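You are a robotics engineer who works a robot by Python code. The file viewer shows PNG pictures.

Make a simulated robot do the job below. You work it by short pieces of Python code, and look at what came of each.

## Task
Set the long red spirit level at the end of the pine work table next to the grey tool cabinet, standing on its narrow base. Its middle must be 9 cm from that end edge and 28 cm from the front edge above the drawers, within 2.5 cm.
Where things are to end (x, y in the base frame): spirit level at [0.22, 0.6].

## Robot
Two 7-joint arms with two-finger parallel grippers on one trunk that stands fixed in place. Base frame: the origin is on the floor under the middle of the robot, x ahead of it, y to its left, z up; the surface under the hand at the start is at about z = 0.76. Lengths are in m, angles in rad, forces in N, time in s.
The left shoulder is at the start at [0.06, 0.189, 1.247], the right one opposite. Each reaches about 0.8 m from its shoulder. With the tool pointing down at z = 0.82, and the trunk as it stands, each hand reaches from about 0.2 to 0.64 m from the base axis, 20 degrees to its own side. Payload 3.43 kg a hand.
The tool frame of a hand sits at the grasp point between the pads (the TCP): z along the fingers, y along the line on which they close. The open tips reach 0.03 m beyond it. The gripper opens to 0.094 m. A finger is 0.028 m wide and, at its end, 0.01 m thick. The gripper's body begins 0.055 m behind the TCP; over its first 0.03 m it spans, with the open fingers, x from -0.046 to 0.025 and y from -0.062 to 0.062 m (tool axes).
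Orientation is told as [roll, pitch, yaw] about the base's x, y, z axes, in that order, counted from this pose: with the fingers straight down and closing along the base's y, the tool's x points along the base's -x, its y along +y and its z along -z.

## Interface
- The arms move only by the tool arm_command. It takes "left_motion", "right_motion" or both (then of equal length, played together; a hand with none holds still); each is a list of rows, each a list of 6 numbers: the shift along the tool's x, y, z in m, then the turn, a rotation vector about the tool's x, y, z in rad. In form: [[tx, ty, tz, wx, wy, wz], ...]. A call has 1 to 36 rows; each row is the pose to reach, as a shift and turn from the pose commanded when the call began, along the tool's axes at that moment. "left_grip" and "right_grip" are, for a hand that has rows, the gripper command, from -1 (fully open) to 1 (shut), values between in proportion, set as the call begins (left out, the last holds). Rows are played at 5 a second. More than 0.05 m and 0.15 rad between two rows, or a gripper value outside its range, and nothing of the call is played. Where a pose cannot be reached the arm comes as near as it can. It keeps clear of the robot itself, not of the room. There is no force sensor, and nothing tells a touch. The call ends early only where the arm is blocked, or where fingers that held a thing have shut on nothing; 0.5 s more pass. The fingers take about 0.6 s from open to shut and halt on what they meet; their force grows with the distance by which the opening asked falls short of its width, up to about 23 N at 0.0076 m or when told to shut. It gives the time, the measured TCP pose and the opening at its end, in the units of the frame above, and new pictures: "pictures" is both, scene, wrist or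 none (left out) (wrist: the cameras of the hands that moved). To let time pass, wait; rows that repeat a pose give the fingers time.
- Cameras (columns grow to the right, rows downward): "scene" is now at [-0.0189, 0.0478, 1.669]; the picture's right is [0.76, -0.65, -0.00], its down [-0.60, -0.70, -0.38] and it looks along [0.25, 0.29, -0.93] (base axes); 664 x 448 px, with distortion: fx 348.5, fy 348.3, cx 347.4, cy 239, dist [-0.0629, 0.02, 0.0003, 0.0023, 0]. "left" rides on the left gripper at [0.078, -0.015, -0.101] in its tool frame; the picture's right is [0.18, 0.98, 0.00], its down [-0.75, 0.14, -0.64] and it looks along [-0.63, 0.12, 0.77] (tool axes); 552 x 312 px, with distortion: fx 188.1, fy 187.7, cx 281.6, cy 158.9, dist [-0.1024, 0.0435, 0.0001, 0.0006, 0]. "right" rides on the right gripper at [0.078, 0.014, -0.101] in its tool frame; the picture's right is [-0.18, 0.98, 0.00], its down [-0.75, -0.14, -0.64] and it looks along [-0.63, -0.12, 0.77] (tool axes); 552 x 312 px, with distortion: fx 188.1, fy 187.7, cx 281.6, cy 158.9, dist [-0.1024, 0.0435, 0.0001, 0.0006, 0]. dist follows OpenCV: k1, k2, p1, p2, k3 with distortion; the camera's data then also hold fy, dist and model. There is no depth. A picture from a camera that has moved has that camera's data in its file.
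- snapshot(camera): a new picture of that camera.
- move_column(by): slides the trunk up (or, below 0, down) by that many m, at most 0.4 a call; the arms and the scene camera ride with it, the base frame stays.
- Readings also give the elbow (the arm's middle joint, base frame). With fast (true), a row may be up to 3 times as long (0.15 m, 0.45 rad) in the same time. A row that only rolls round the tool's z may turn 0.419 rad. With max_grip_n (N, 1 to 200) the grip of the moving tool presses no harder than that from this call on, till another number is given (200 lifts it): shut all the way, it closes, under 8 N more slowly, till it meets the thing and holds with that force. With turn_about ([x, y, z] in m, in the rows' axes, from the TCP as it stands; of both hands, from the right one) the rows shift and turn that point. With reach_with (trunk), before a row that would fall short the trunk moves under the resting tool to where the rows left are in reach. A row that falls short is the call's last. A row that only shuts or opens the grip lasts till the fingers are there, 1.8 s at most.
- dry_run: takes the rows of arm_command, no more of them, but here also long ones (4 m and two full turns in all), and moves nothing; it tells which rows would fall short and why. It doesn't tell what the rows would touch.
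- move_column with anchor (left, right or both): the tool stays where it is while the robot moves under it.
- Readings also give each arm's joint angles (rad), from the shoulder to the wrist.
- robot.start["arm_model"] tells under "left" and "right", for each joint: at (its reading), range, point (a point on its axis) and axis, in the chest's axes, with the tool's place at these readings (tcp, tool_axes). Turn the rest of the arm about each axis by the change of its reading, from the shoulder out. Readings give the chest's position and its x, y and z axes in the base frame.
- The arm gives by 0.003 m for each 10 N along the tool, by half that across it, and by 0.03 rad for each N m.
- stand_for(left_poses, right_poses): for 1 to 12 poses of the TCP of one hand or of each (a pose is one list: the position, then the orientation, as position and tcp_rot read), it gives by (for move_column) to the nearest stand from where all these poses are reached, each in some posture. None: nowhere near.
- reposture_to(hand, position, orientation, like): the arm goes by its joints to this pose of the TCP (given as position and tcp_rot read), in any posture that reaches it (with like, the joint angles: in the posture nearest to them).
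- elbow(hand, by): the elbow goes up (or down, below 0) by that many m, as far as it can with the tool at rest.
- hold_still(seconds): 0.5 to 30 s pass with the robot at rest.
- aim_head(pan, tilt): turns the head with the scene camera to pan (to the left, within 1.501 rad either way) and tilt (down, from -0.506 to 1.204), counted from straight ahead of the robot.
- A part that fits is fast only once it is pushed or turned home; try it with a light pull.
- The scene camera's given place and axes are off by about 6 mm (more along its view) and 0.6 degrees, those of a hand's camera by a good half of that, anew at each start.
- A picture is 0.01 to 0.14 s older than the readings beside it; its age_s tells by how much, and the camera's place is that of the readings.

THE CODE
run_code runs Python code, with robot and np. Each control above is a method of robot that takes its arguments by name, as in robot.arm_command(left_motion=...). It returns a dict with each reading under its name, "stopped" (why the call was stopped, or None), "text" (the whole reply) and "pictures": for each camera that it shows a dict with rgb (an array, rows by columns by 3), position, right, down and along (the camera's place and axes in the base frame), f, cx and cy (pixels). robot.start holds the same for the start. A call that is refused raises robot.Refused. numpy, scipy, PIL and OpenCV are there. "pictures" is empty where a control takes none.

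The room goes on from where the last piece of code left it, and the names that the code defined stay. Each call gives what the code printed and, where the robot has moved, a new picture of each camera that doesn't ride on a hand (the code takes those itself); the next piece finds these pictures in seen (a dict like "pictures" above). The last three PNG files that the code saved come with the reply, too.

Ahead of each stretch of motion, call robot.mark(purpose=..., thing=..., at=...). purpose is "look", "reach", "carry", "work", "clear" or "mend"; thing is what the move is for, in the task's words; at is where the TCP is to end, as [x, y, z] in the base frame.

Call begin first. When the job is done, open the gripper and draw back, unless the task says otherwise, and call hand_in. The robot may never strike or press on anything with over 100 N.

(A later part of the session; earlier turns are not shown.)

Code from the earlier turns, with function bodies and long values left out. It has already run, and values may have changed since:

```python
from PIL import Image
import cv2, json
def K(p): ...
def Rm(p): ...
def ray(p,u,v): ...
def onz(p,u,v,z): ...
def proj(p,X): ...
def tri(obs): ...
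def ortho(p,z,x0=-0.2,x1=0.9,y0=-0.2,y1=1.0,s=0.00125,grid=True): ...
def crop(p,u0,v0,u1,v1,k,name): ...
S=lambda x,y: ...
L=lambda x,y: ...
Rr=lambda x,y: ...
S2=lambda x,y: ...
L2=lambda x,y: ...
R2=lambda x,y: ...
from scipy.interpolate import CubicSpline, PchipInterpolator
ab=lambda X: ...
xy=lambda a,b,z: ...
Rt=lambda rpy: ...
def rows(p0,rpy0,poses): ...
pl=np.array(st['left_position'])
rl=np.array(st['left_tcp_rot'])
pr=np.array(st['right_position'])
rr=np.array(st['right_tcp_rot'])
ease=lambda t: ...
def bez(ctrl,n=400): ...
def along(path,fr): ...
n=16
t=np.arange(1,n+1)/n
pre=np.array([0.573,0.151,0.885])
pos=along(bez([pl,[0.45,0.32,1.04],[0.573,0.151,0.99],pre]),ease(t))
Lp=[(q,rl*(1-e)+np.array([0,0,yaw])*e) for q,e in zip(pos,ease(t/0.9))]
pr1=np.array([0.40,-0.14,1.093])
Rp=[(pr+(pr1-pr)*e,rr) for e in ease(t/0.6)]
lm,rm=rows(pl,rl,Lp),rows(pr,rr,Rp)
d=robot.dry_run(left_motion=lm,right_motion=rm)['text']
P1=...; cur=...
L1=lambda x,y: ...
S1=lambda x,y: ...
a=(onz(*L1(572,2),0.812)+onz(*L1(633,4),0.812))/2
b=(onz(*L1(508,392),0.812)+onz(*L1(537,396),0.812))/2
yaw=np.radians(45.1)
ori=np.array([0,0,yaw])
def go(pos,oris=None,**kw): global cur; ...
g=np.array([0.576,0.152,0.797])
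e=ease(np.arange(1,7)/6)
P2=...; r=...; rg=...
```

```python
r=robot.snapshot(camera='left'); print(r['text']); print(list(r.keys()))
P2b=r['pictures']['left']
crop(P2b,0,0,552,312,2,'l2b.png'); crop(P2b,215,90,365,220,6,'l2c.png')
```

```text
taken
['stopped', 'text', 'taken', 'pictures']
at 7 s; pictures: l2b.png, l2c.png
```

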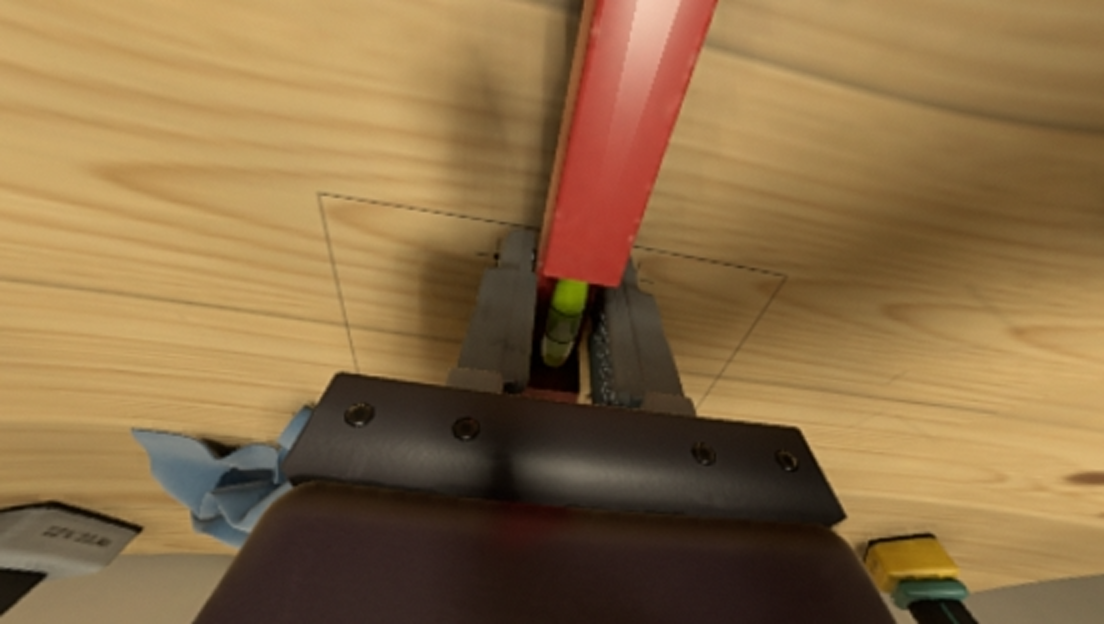

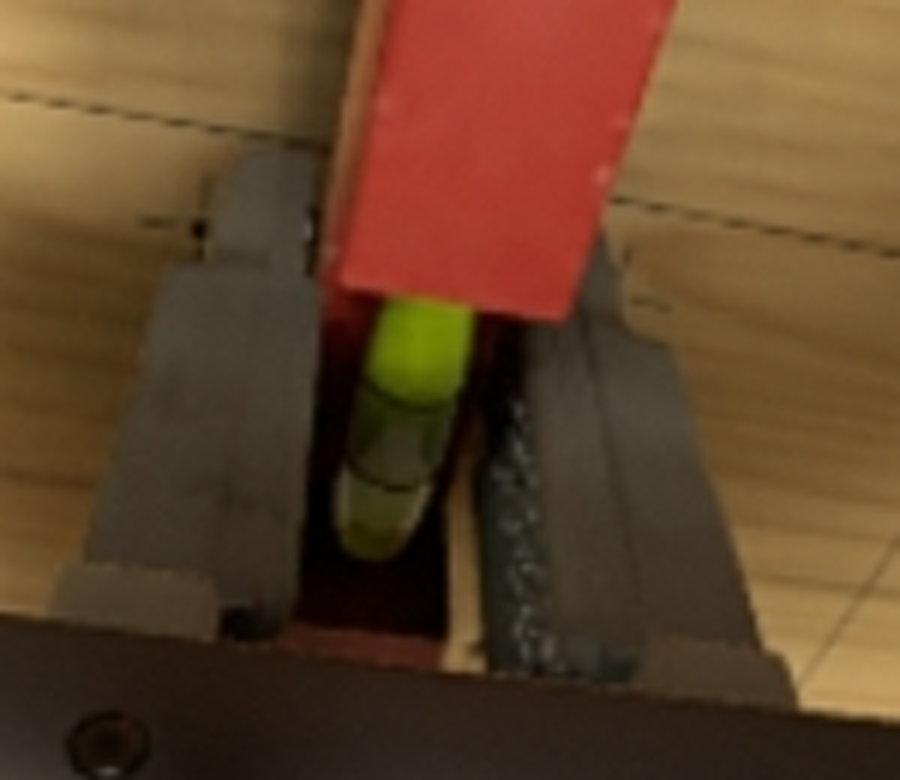

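```python
Lg=lambda x,y:(P2b,(x+.5)/2-.5,(y+.5)/2-.5)
Lc=lambda x,y:(P2b,215+(x+.5)/6-.5,90+(y+.5)/6-.5)
Rg=Rt(rg['left_tcp_rot']); pg=np.array(rg['left_position'])
tool=lambda X:Rg.T@(X-pg)
print('cam',tool(P2b['position']))
for z in (0.81,0.812):
  for k,q in {'near notch -y':Lc(341,286),'near notch +y':Lc(568,321),'far notch +y':Lc(445,640),'top edge -y':Lg(597,1),'top edge +y':Lg(717,1)}.items(): print(z,k,tool(onz(*q,z)))
for k,q in {'bottom -y':Lg(585,1),'bottom -y 2':Lc(325,200),'bottom -y 3':Lc(360,2)}.items(): print(k,tool(onz(*q,0.76)))
# finger front faces at tool x=0.014
def ontx(q,x):
    o=tool(q[0]['position']); d=Rg.T@ray(*q); return o+d*(x-o[0])/d[0]
for k,q in {'f- inner low':Lc(320,280),'f- inner high':Lc(298,600),'f+ inner low':Lc(527,330),'f+ inner high':Lc(552,640),'f- tip':Lc(322,155)}.items(): print(k,ontx(q,0.014),ontx(q,0.009))
im=cv2.resize(P2b['rgb'][0:220,215:385],None,fx=5,fy=5,interpolation=cv2.INTER_CUBIC)
im=(255*(im/255.)**0.6).astype(np.uint8)
Image.fromarray(im).save('l2d.png')
a=cv2.resize(P1['scene']['rgb'][190:295,460:520],None,fx=8,fy=8,interpolation=cv2.INTER_CUBIC); b=cv2.resize(P2['scene']['rgb'][190:295,460:520],None,fx=8,fy=8,interpolation=cv2.INTER_CUBIC)
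Image.fromarray(np.hstack([a,b])).save('cmp.png')
```

```text
cam [ 0.0781 -0.0135 -0.1006]
0.81 near notch -y [ 0.0198 -0.0084 -0.0118]
0.81 near notch +y [ 0.0198  0.0137 -0.0117]
0.81 far notch +y [-0.0293  0.0121 -0.0118]
0.81 top edge -y [ 0.0822 -0.008  -0.0118]
0.81 top edge +y [ 0.0866  0.014  -0.0116]
0.812 near notch -y [ 0.0211 -0.0085 -0.0138]
0.812 near notch +y [ 0.0211  0.0131 -0.0137]
0.812 far notch +y [-0.0269  0.0115 -0.0138]
0.812 top edge -y [ 0.0821 -0.0082 -0.0138]
0.812 top edge +y [ 0.0864  0.0134 -0.0136]
bottom -y [ 0.0839 -0.0084  0.0382]
bottom -y 2 [ 0.0007 -0.0098  0.0381]
bottom -y 3 [ 0.0291 -0.0096  0.0382]
f- inner low [ 0.014  -0.0101 -0.0025] [ 0.009  -0.0098  0.0052]
f- inner high [ 0.014  -0.0093 -0.0455] [ 0.009  -0.009  -0.0412]
f+ inner low [ 0.014   0.0117 -0.0057] [0.009  0.0136 0.0017]
f+ inner high [ 0.014   0.0101 -0.0464] [ 0.009   0.0119 -0.0422]
f- tip [ 0.014  -0.0114  0.0252] [ 0.009  -0.0113  0.035 ]
at 7 s; pictures: l2d.png, cmp.png
```

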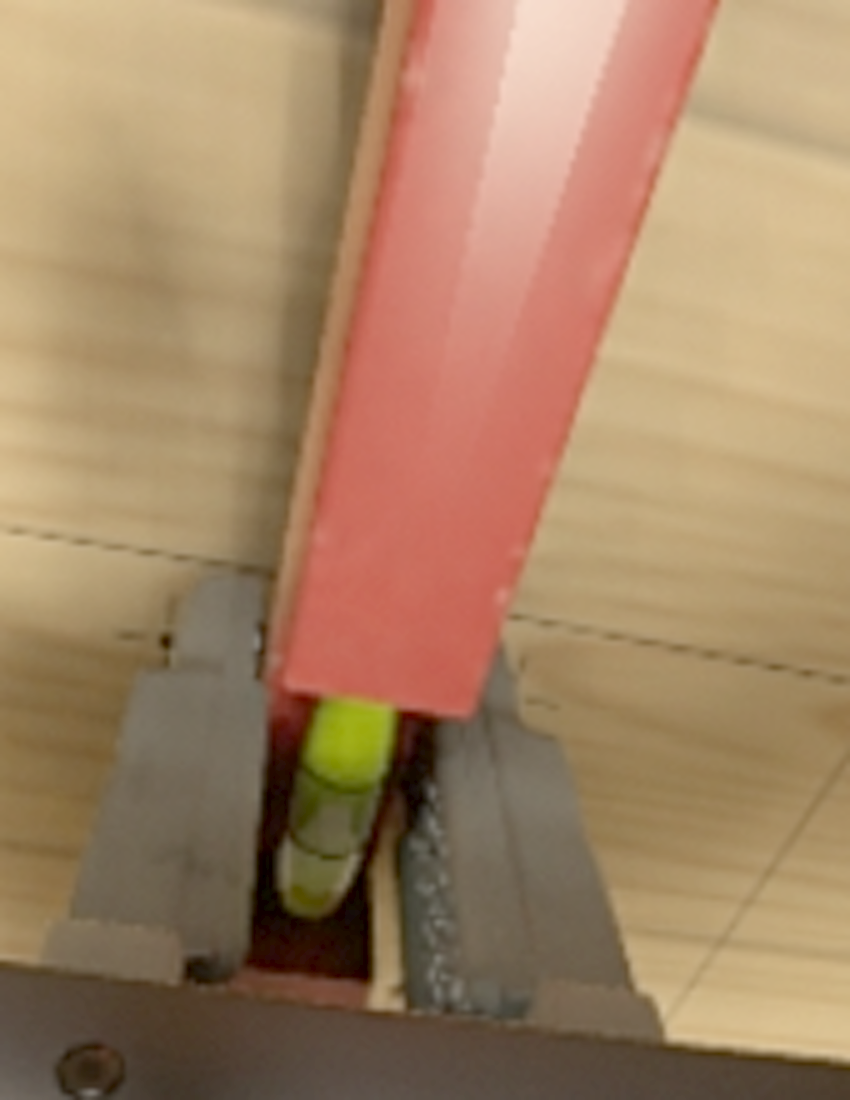

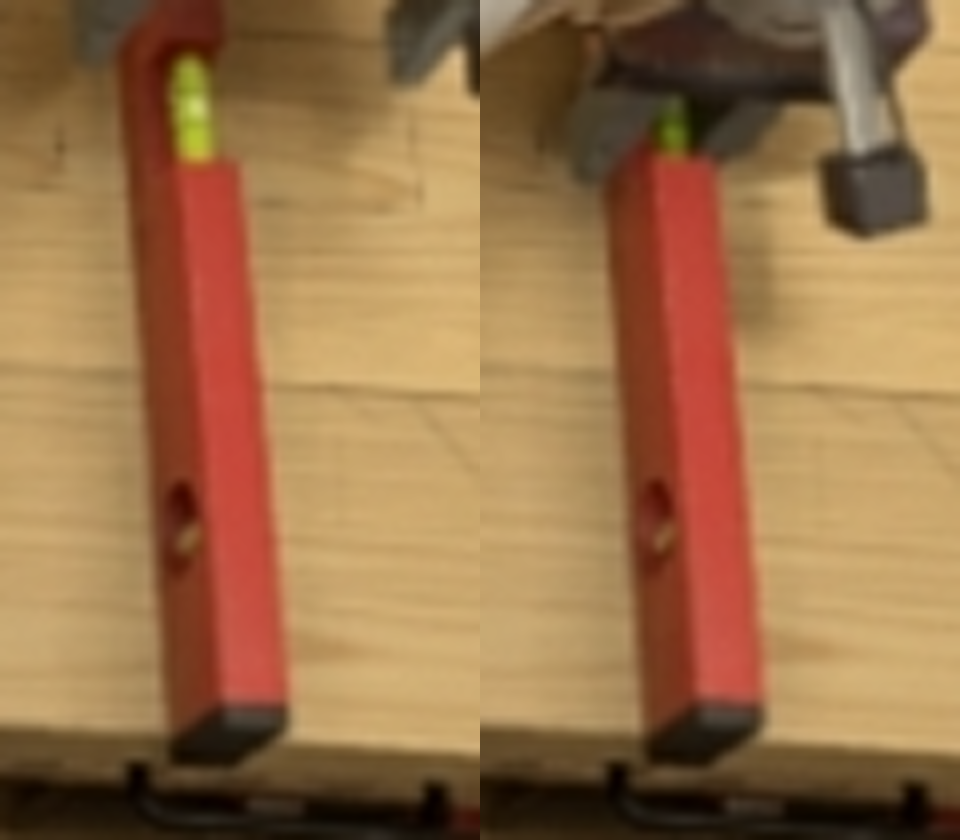

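```python
goal=np.array([0.217,0.597,0.797])
robot.mark(purpose='carry',thing='spirit level',at=goal.tolist())
up=xy(0.645,0.205,0.89)
r=go(list(along(bez([g,g+[0,0,0.06],up]),ease(np.arange(1,7)/6))),pictures='both'); P3=r['pictures']; r3=r
crop(P3['left'],0,0,552,312,2,'l3.png'); crop(P3['scene'],360,80,620,320,4,'s3.png')
pr_=robot.snapshot(camera='right')['pictures']['right']; crop(pr_,0,0,552,312,2,'r3.png')
```

```text
None 8.5 [0.5544, 0.1504, 0.8894] [0.002, 0.0, 0.79] 0.0264
at 8 s; pictures: scene, l3.png, s3.png, r3.png
```

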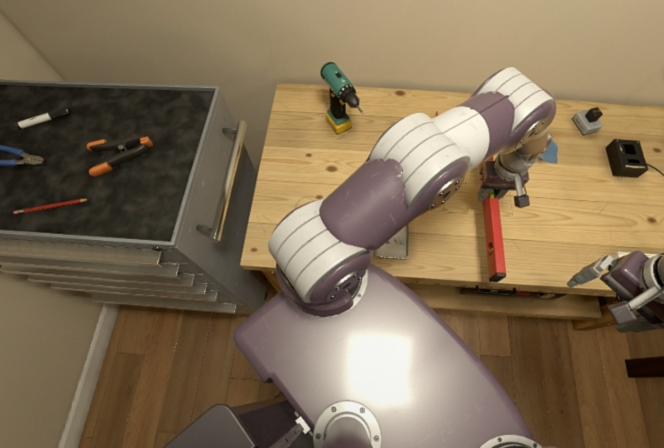

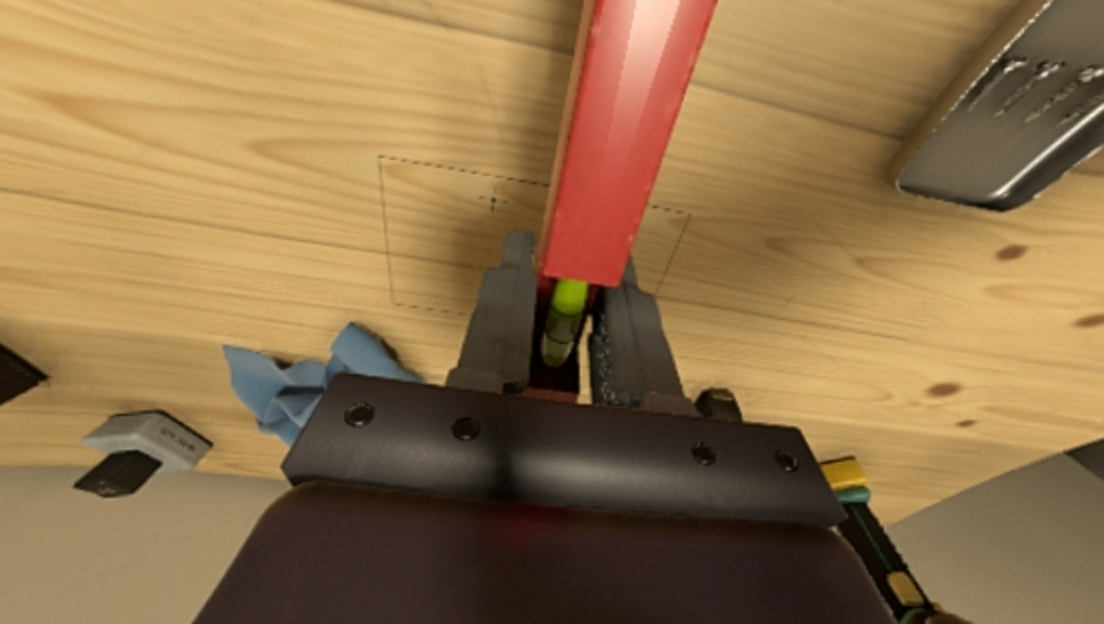

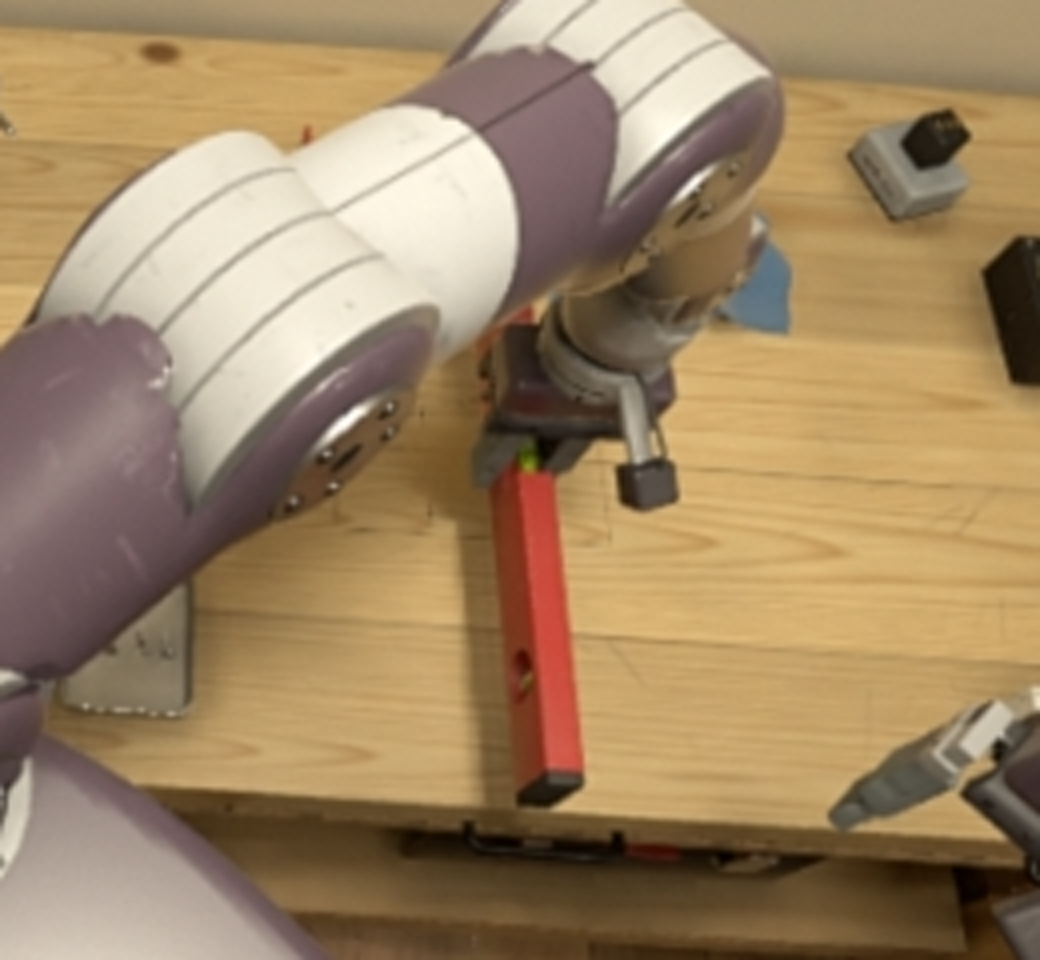

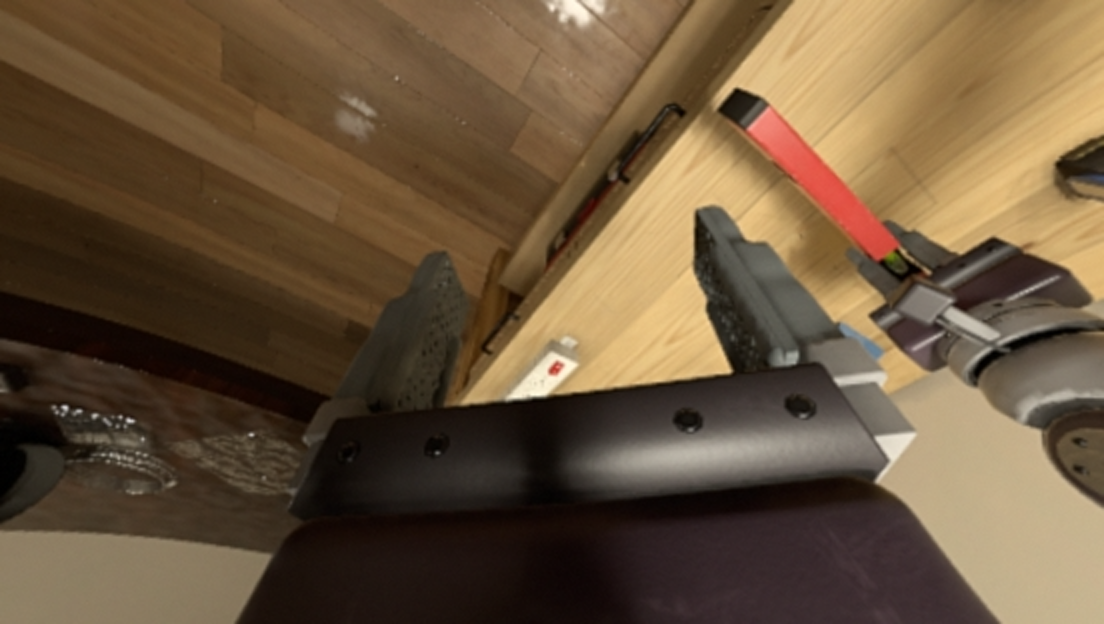

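```python
ga=ab(goal); print(ga)
W=np.array([ab(up),[0.55,0.19,0.905],[0.45,0.18,0.905],[0.31,0.172,0.872],[0.19,0.178,0.855],[0.115,0.215,0.845],[ga[0],ga[1],0.825]])
s=np.r_[0,np.cumsum(np.linalg.norm(np.diff(W,axis=0),axis=1))]
Wp=CubicSpline(s,W,bc_type='natural')(np.linspace(0,s[-1],400))
def clear(pt):
    lo=Wp+[-0.012,-0.225,-0.038]; hi=Wp+[0.012,0.232,0.014]
    return np.linalg.norm(np.maximum(0,np.maximum(lo-pt,pt-hi)),axis=1).min()
for k,pt in {'tape':[0.453,0.39,0.833],'bit':[0.304,0.376,0.955],'chuck':[0.28,0.415,0.935],'base':[0.219,0.465,0.81],'base2':[0.18,0.527,0.81],'grip':[0.215,0.5,0.85],'trigger':[0.235,0.47,0.89],'tray':[0.41,0.11,0.785]}.items(): print(k,round(clear(np.array(pt)),3))
path=np.array([xy(*w) for w in Wp]); n=22
pos=along(path,ease(np.arange(1,n+1)/n)); print(np.linalg.norm(np.diff(pos,axis=0),axis=1).max())
d=robot.dry_run(left_motion=rows(cur[0],cur[1],[(q,ori) for q in pos]))['text']; print(d)
if d.startswith('every'):
    r=go(list(pos),pictures='both'); P4=r['pictures']; r4=r
    crop(P4['left'],0,0,552,312,2,'l4.png'); crop(P4['scene'],0,0,664,448,2,'s4.png')
    Image.fromarray(ortho(P4['left'],0.76,x0=-0.15,x1=0.65,y0=0.2,y1=1.0,s=0.001)).save('o4.png')
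```

```text
[0.0898 0.2821 0.797 ]
tape 0.032
bit 0.066
chuck 0.053
base 0.058
base2 0.079
grip 0.091
trigger 0.067
tray 0.07
0.04447258538209415
every row is in reach
None 13.7 [0.2161, 0.5957, 0.8266] [0.0, 0.0, 0.79] 0.0264
at 14 s; pictures: scene, l4.png, s4.png, o4.png
```

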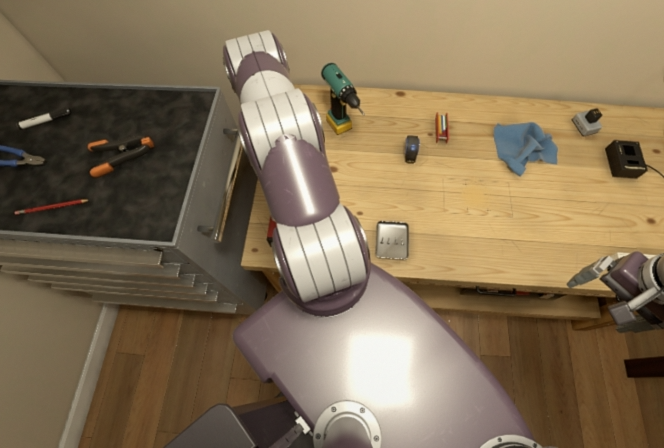

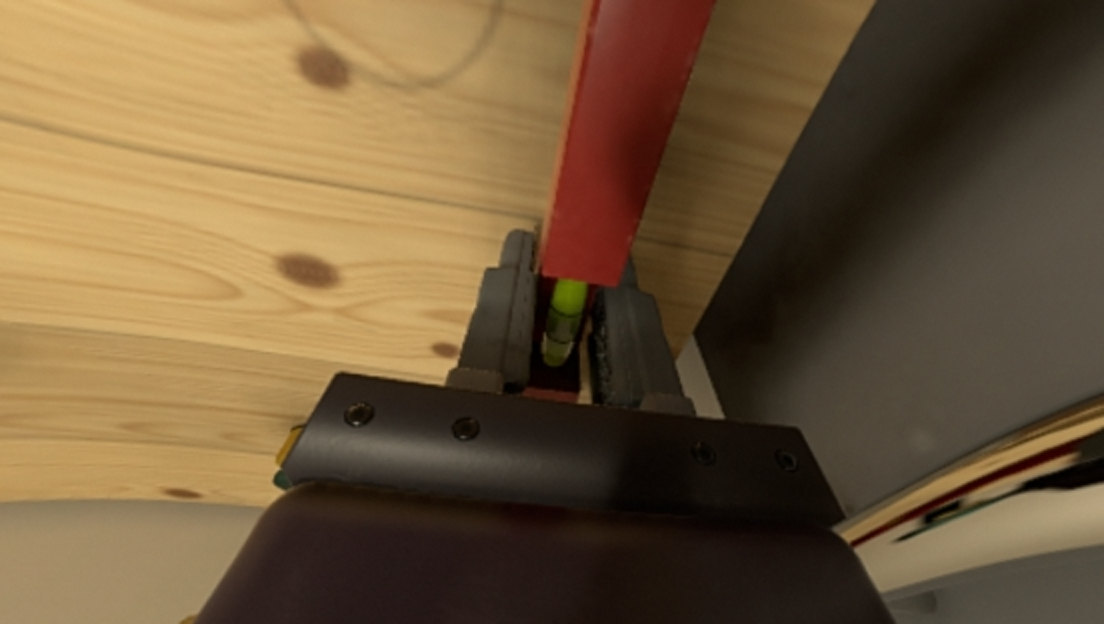

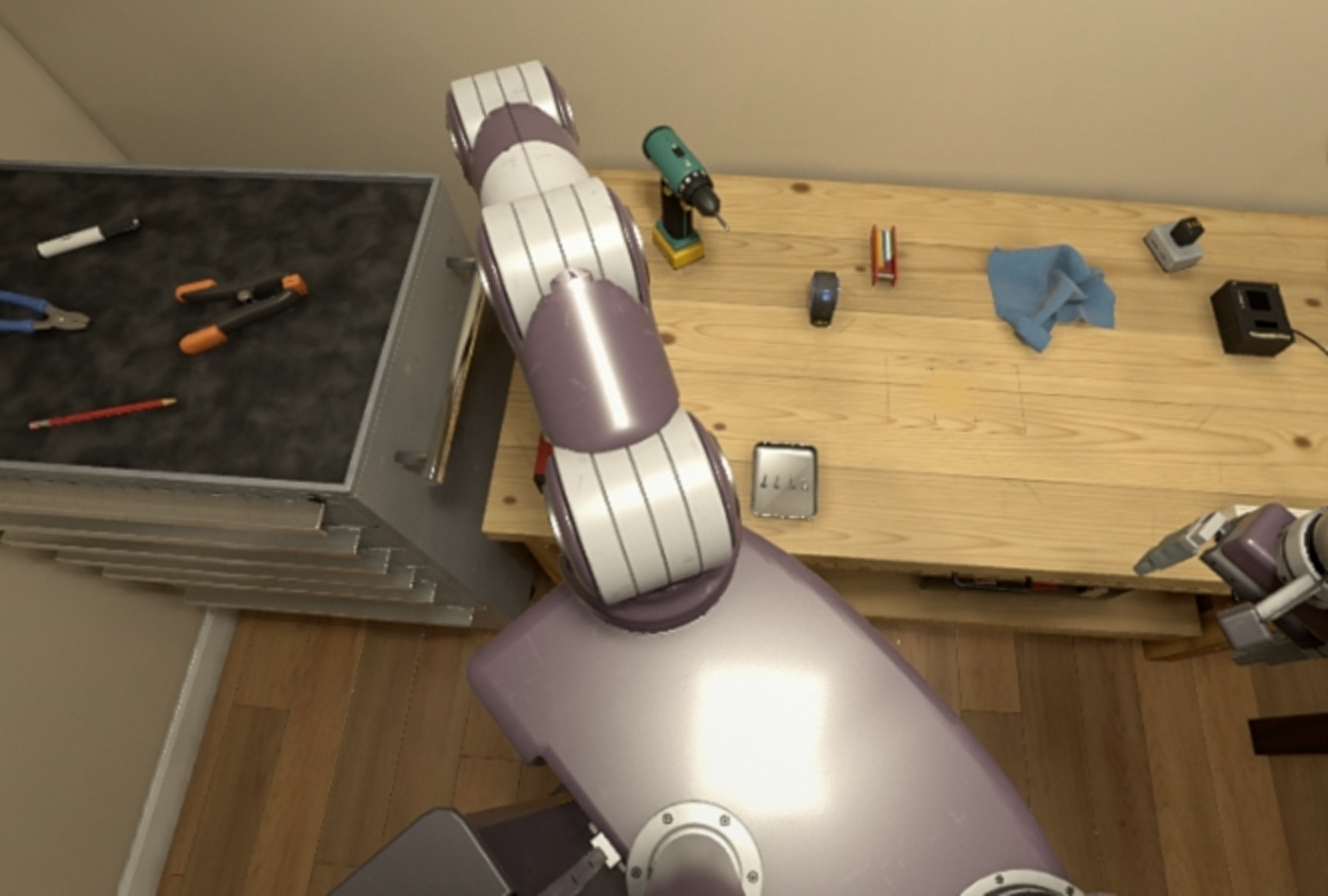

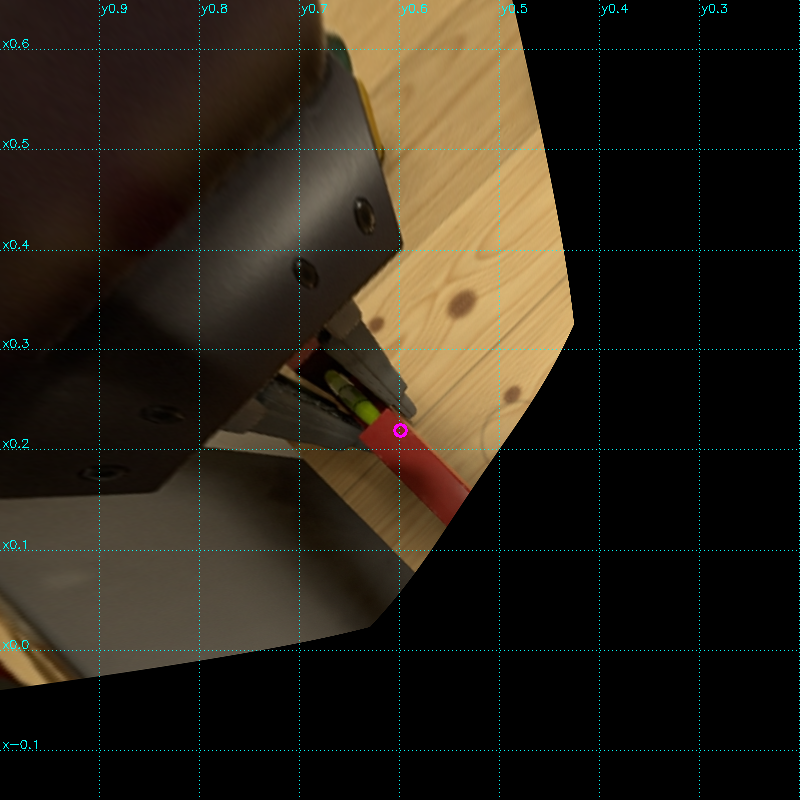

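```python
dn=np.array([0.217,0.597,0.7955])
r=go([cur[0]+(dn-cur[0])*k for k in (0.2,0.55,0.82,0.95,1.0)],pictures='wrist'); P5=r['pictures']; r5=r
crop(P5['left'],0,0,552,312,2,'l5.png')
L5=lambda x,y:(P5['left'],(x+.5)/2-.5,(y+.5)/2-.5)
L4=lambda x,y:(P4['left'],(x+.5)/2-.5,(y+.5)/2-.5)
print(tri([L4(323,67),L2(646,40)]),tri([L4(308,271),L2(666,152)]))
```

```text
None 15.0 [0.216, 0.5961, 0.7976] [0.002, -0.002, 0.79] 0.0264
(array([0.2567, 0.4878, 0.7584]), [array([0.2, 1.2]), array([-0.3, -0.4])]) (array([0.3475, 0.539 , 0.7586]), [array([0.2, 0.4]), array([-0.2, -0.1])])
at 15 s; pictures: scene, l5.png
```

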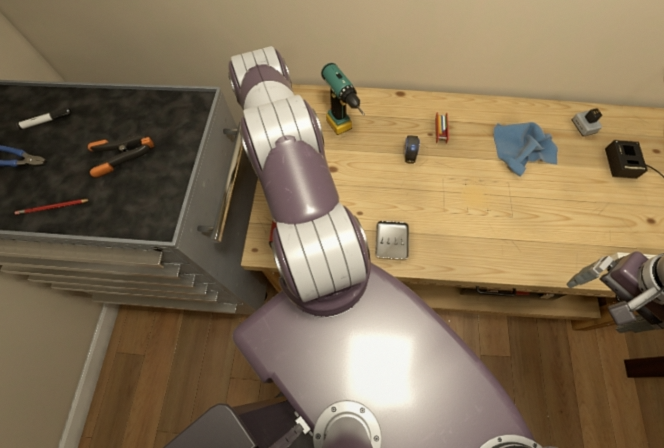

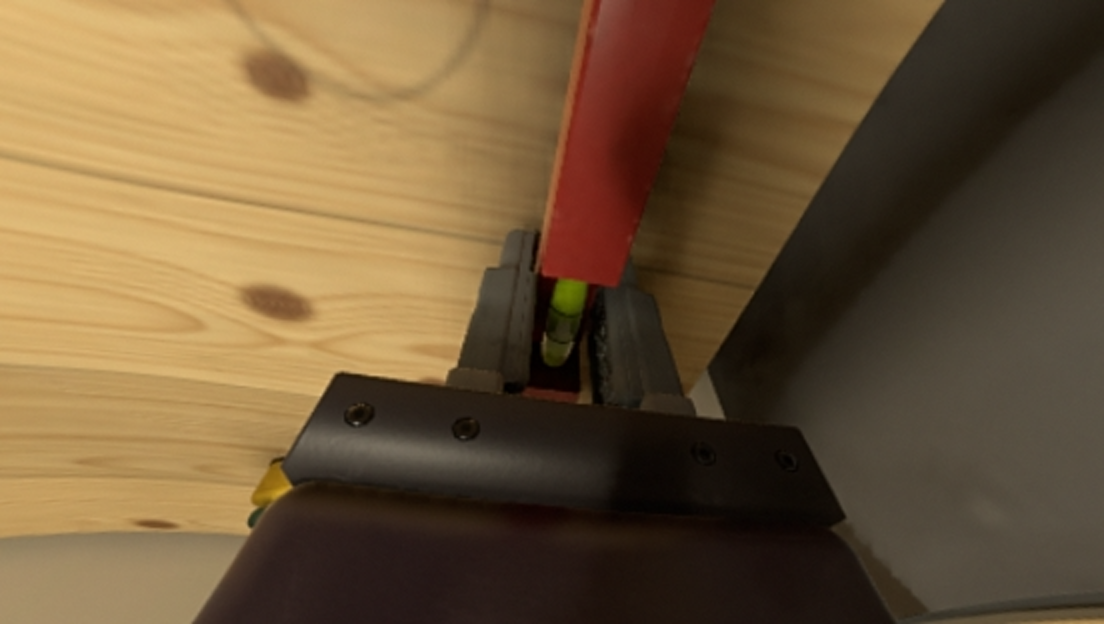

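```python
end=xy(0.18,0.14,1.02)
pos=along(bez([dn,dn+[0,0,0.11],dn+[0,0,0.2],end]),ease(np.arange(1,13)/12))
d=robot.dry_run(left_motion=rows(cur[0],cur[1],[(q,ori) for q in pos]))['text']; print(d,np.linalg.norm(np.diff(pos,axis=0),axis=1).max())
if d.startswith('every'):
    robot.mark(purpose='clear',thing='spirit level',at=end.tolist())
    r=go([dn],left_grip=-1)
    if r['left_finger_gap']>0.07:
        r=go(list(pos),pictures='both'); P6=r['pictures']
        crop(P6['left'],0,0,552,312,2,'l6.png'); crop(P6['scene'],0,0,664,448,2,'s6.png')
        Image.fromarray(ortho(P6['left'],0.81,x0=-0.15,x1=0.65,y0=0.2,y1=1.0,s=0.001)).save('o6.png')
```

```text
every row is in reach 0.04144897744675768
None 15.8 [0.2153, 0.5953, 0.797] [0.002, 0.0, 0.79] 0.0937
None 18.6 [0.1796, 0.4309, 1.0207] [0.002, -0.002, 0.79] 0.0937
at 19 s; pictures: scene, l6.png, s6.png, o6.png
```

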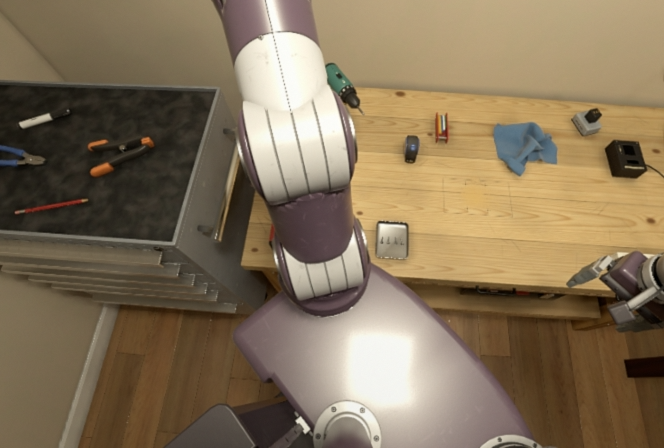

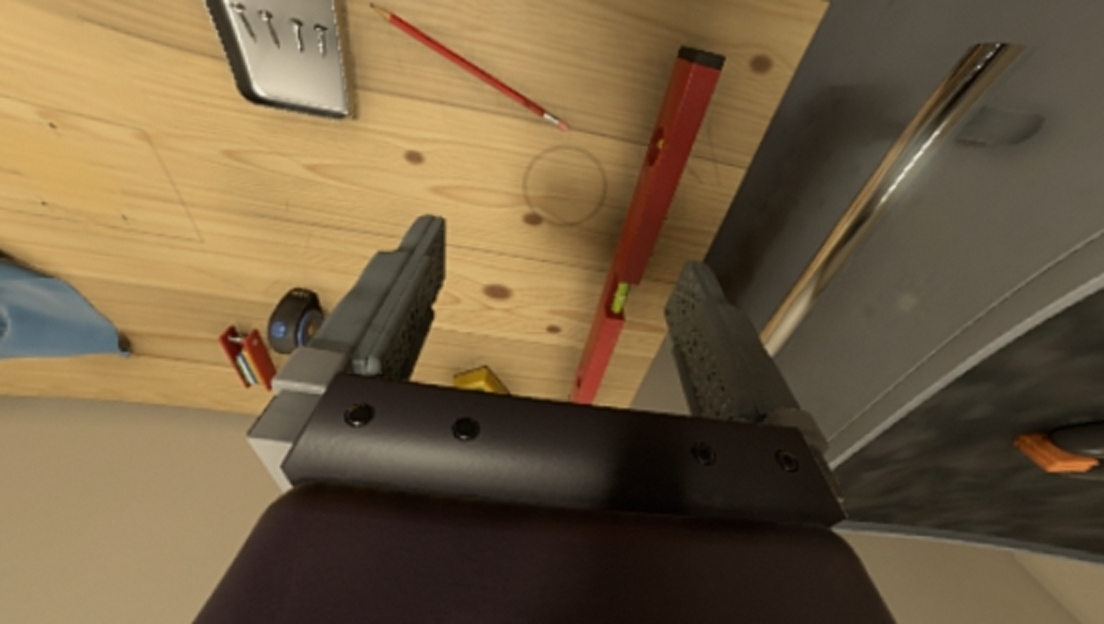

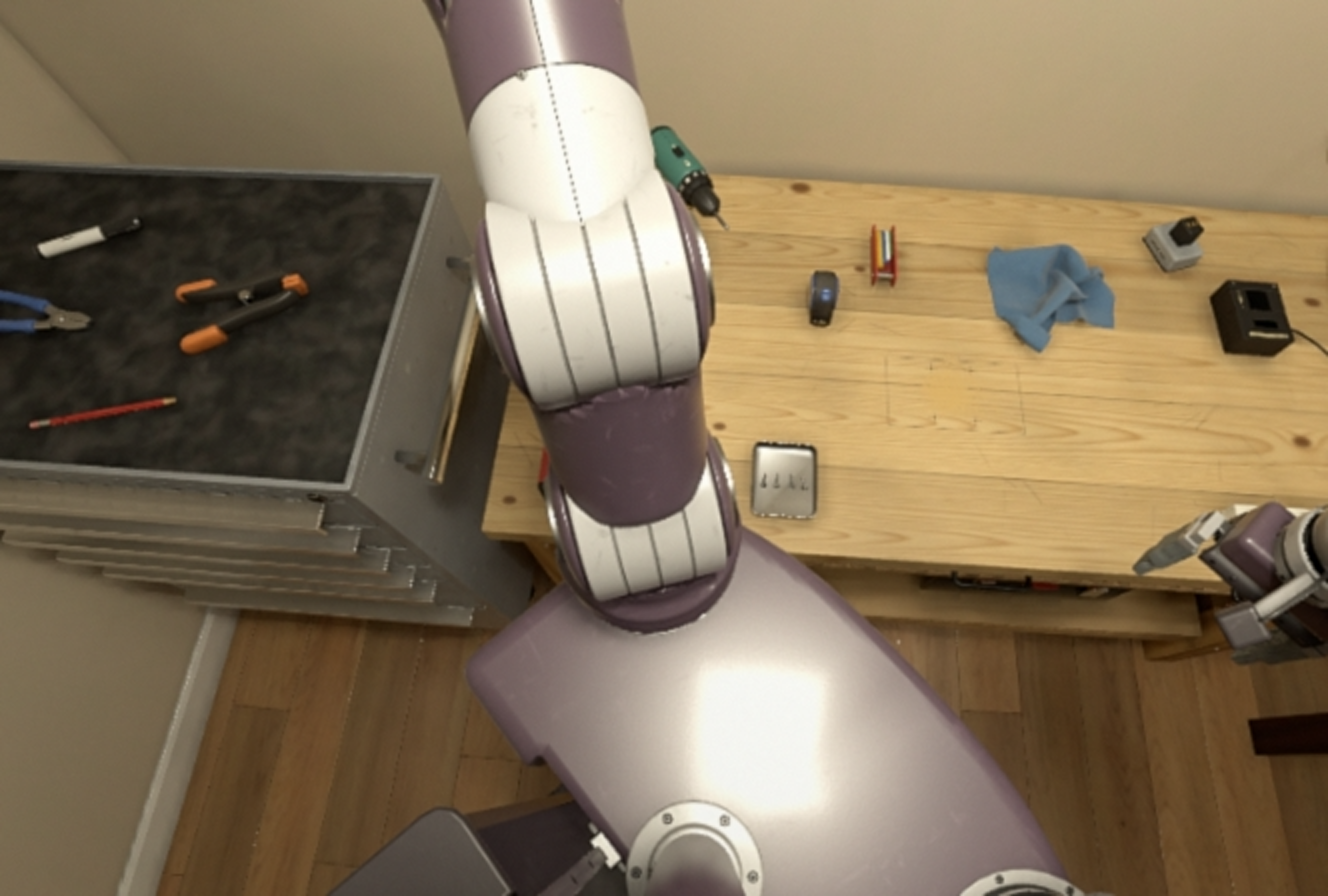

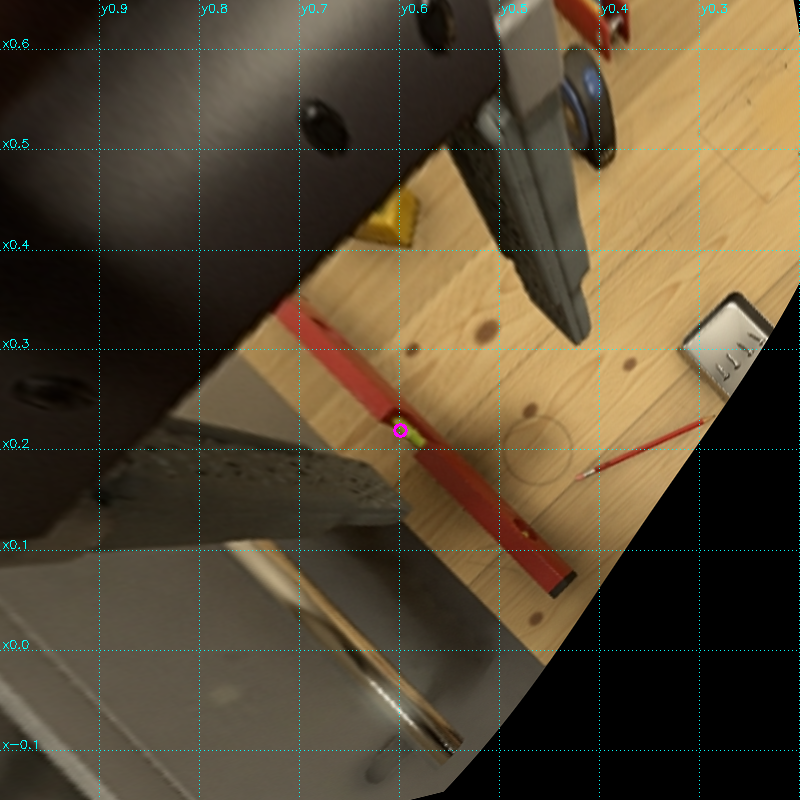

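```python
L6=lambda x,y:(P6['left'],(x+.5)/2-.5,(y+.5)/2-.5)
m=onz(*L6(620,298),0.801); e1=onz(*L6(829,3),0.76); e2=onz(*L6(706,255),0.76)
u=(e2-e1)/np.linalg.norm(e2-e1)
print('middle',m,'from end edge',abs(np.cross(u,m-e1)[2]))
# front edge through the corner knot, seen by both cameras
kh=onz(*L6(761,63),0.76); ks=onz(*S1(508,499),0.76); cs=onz(*S1(482,531),0.76)
print('from front edge',(m-kh)@u+(ks-cs)@u, (m-cs)@u)
```

```text
middle [0.2206 0.5985 0.801 ] from end edge 0.09131332925468698
from front edge 0.279595147891832 0.2876387897491567
at 19 s; pictures: none, as the robot has not moved
```

Request:
hand_in()

```text
Handed in.
```

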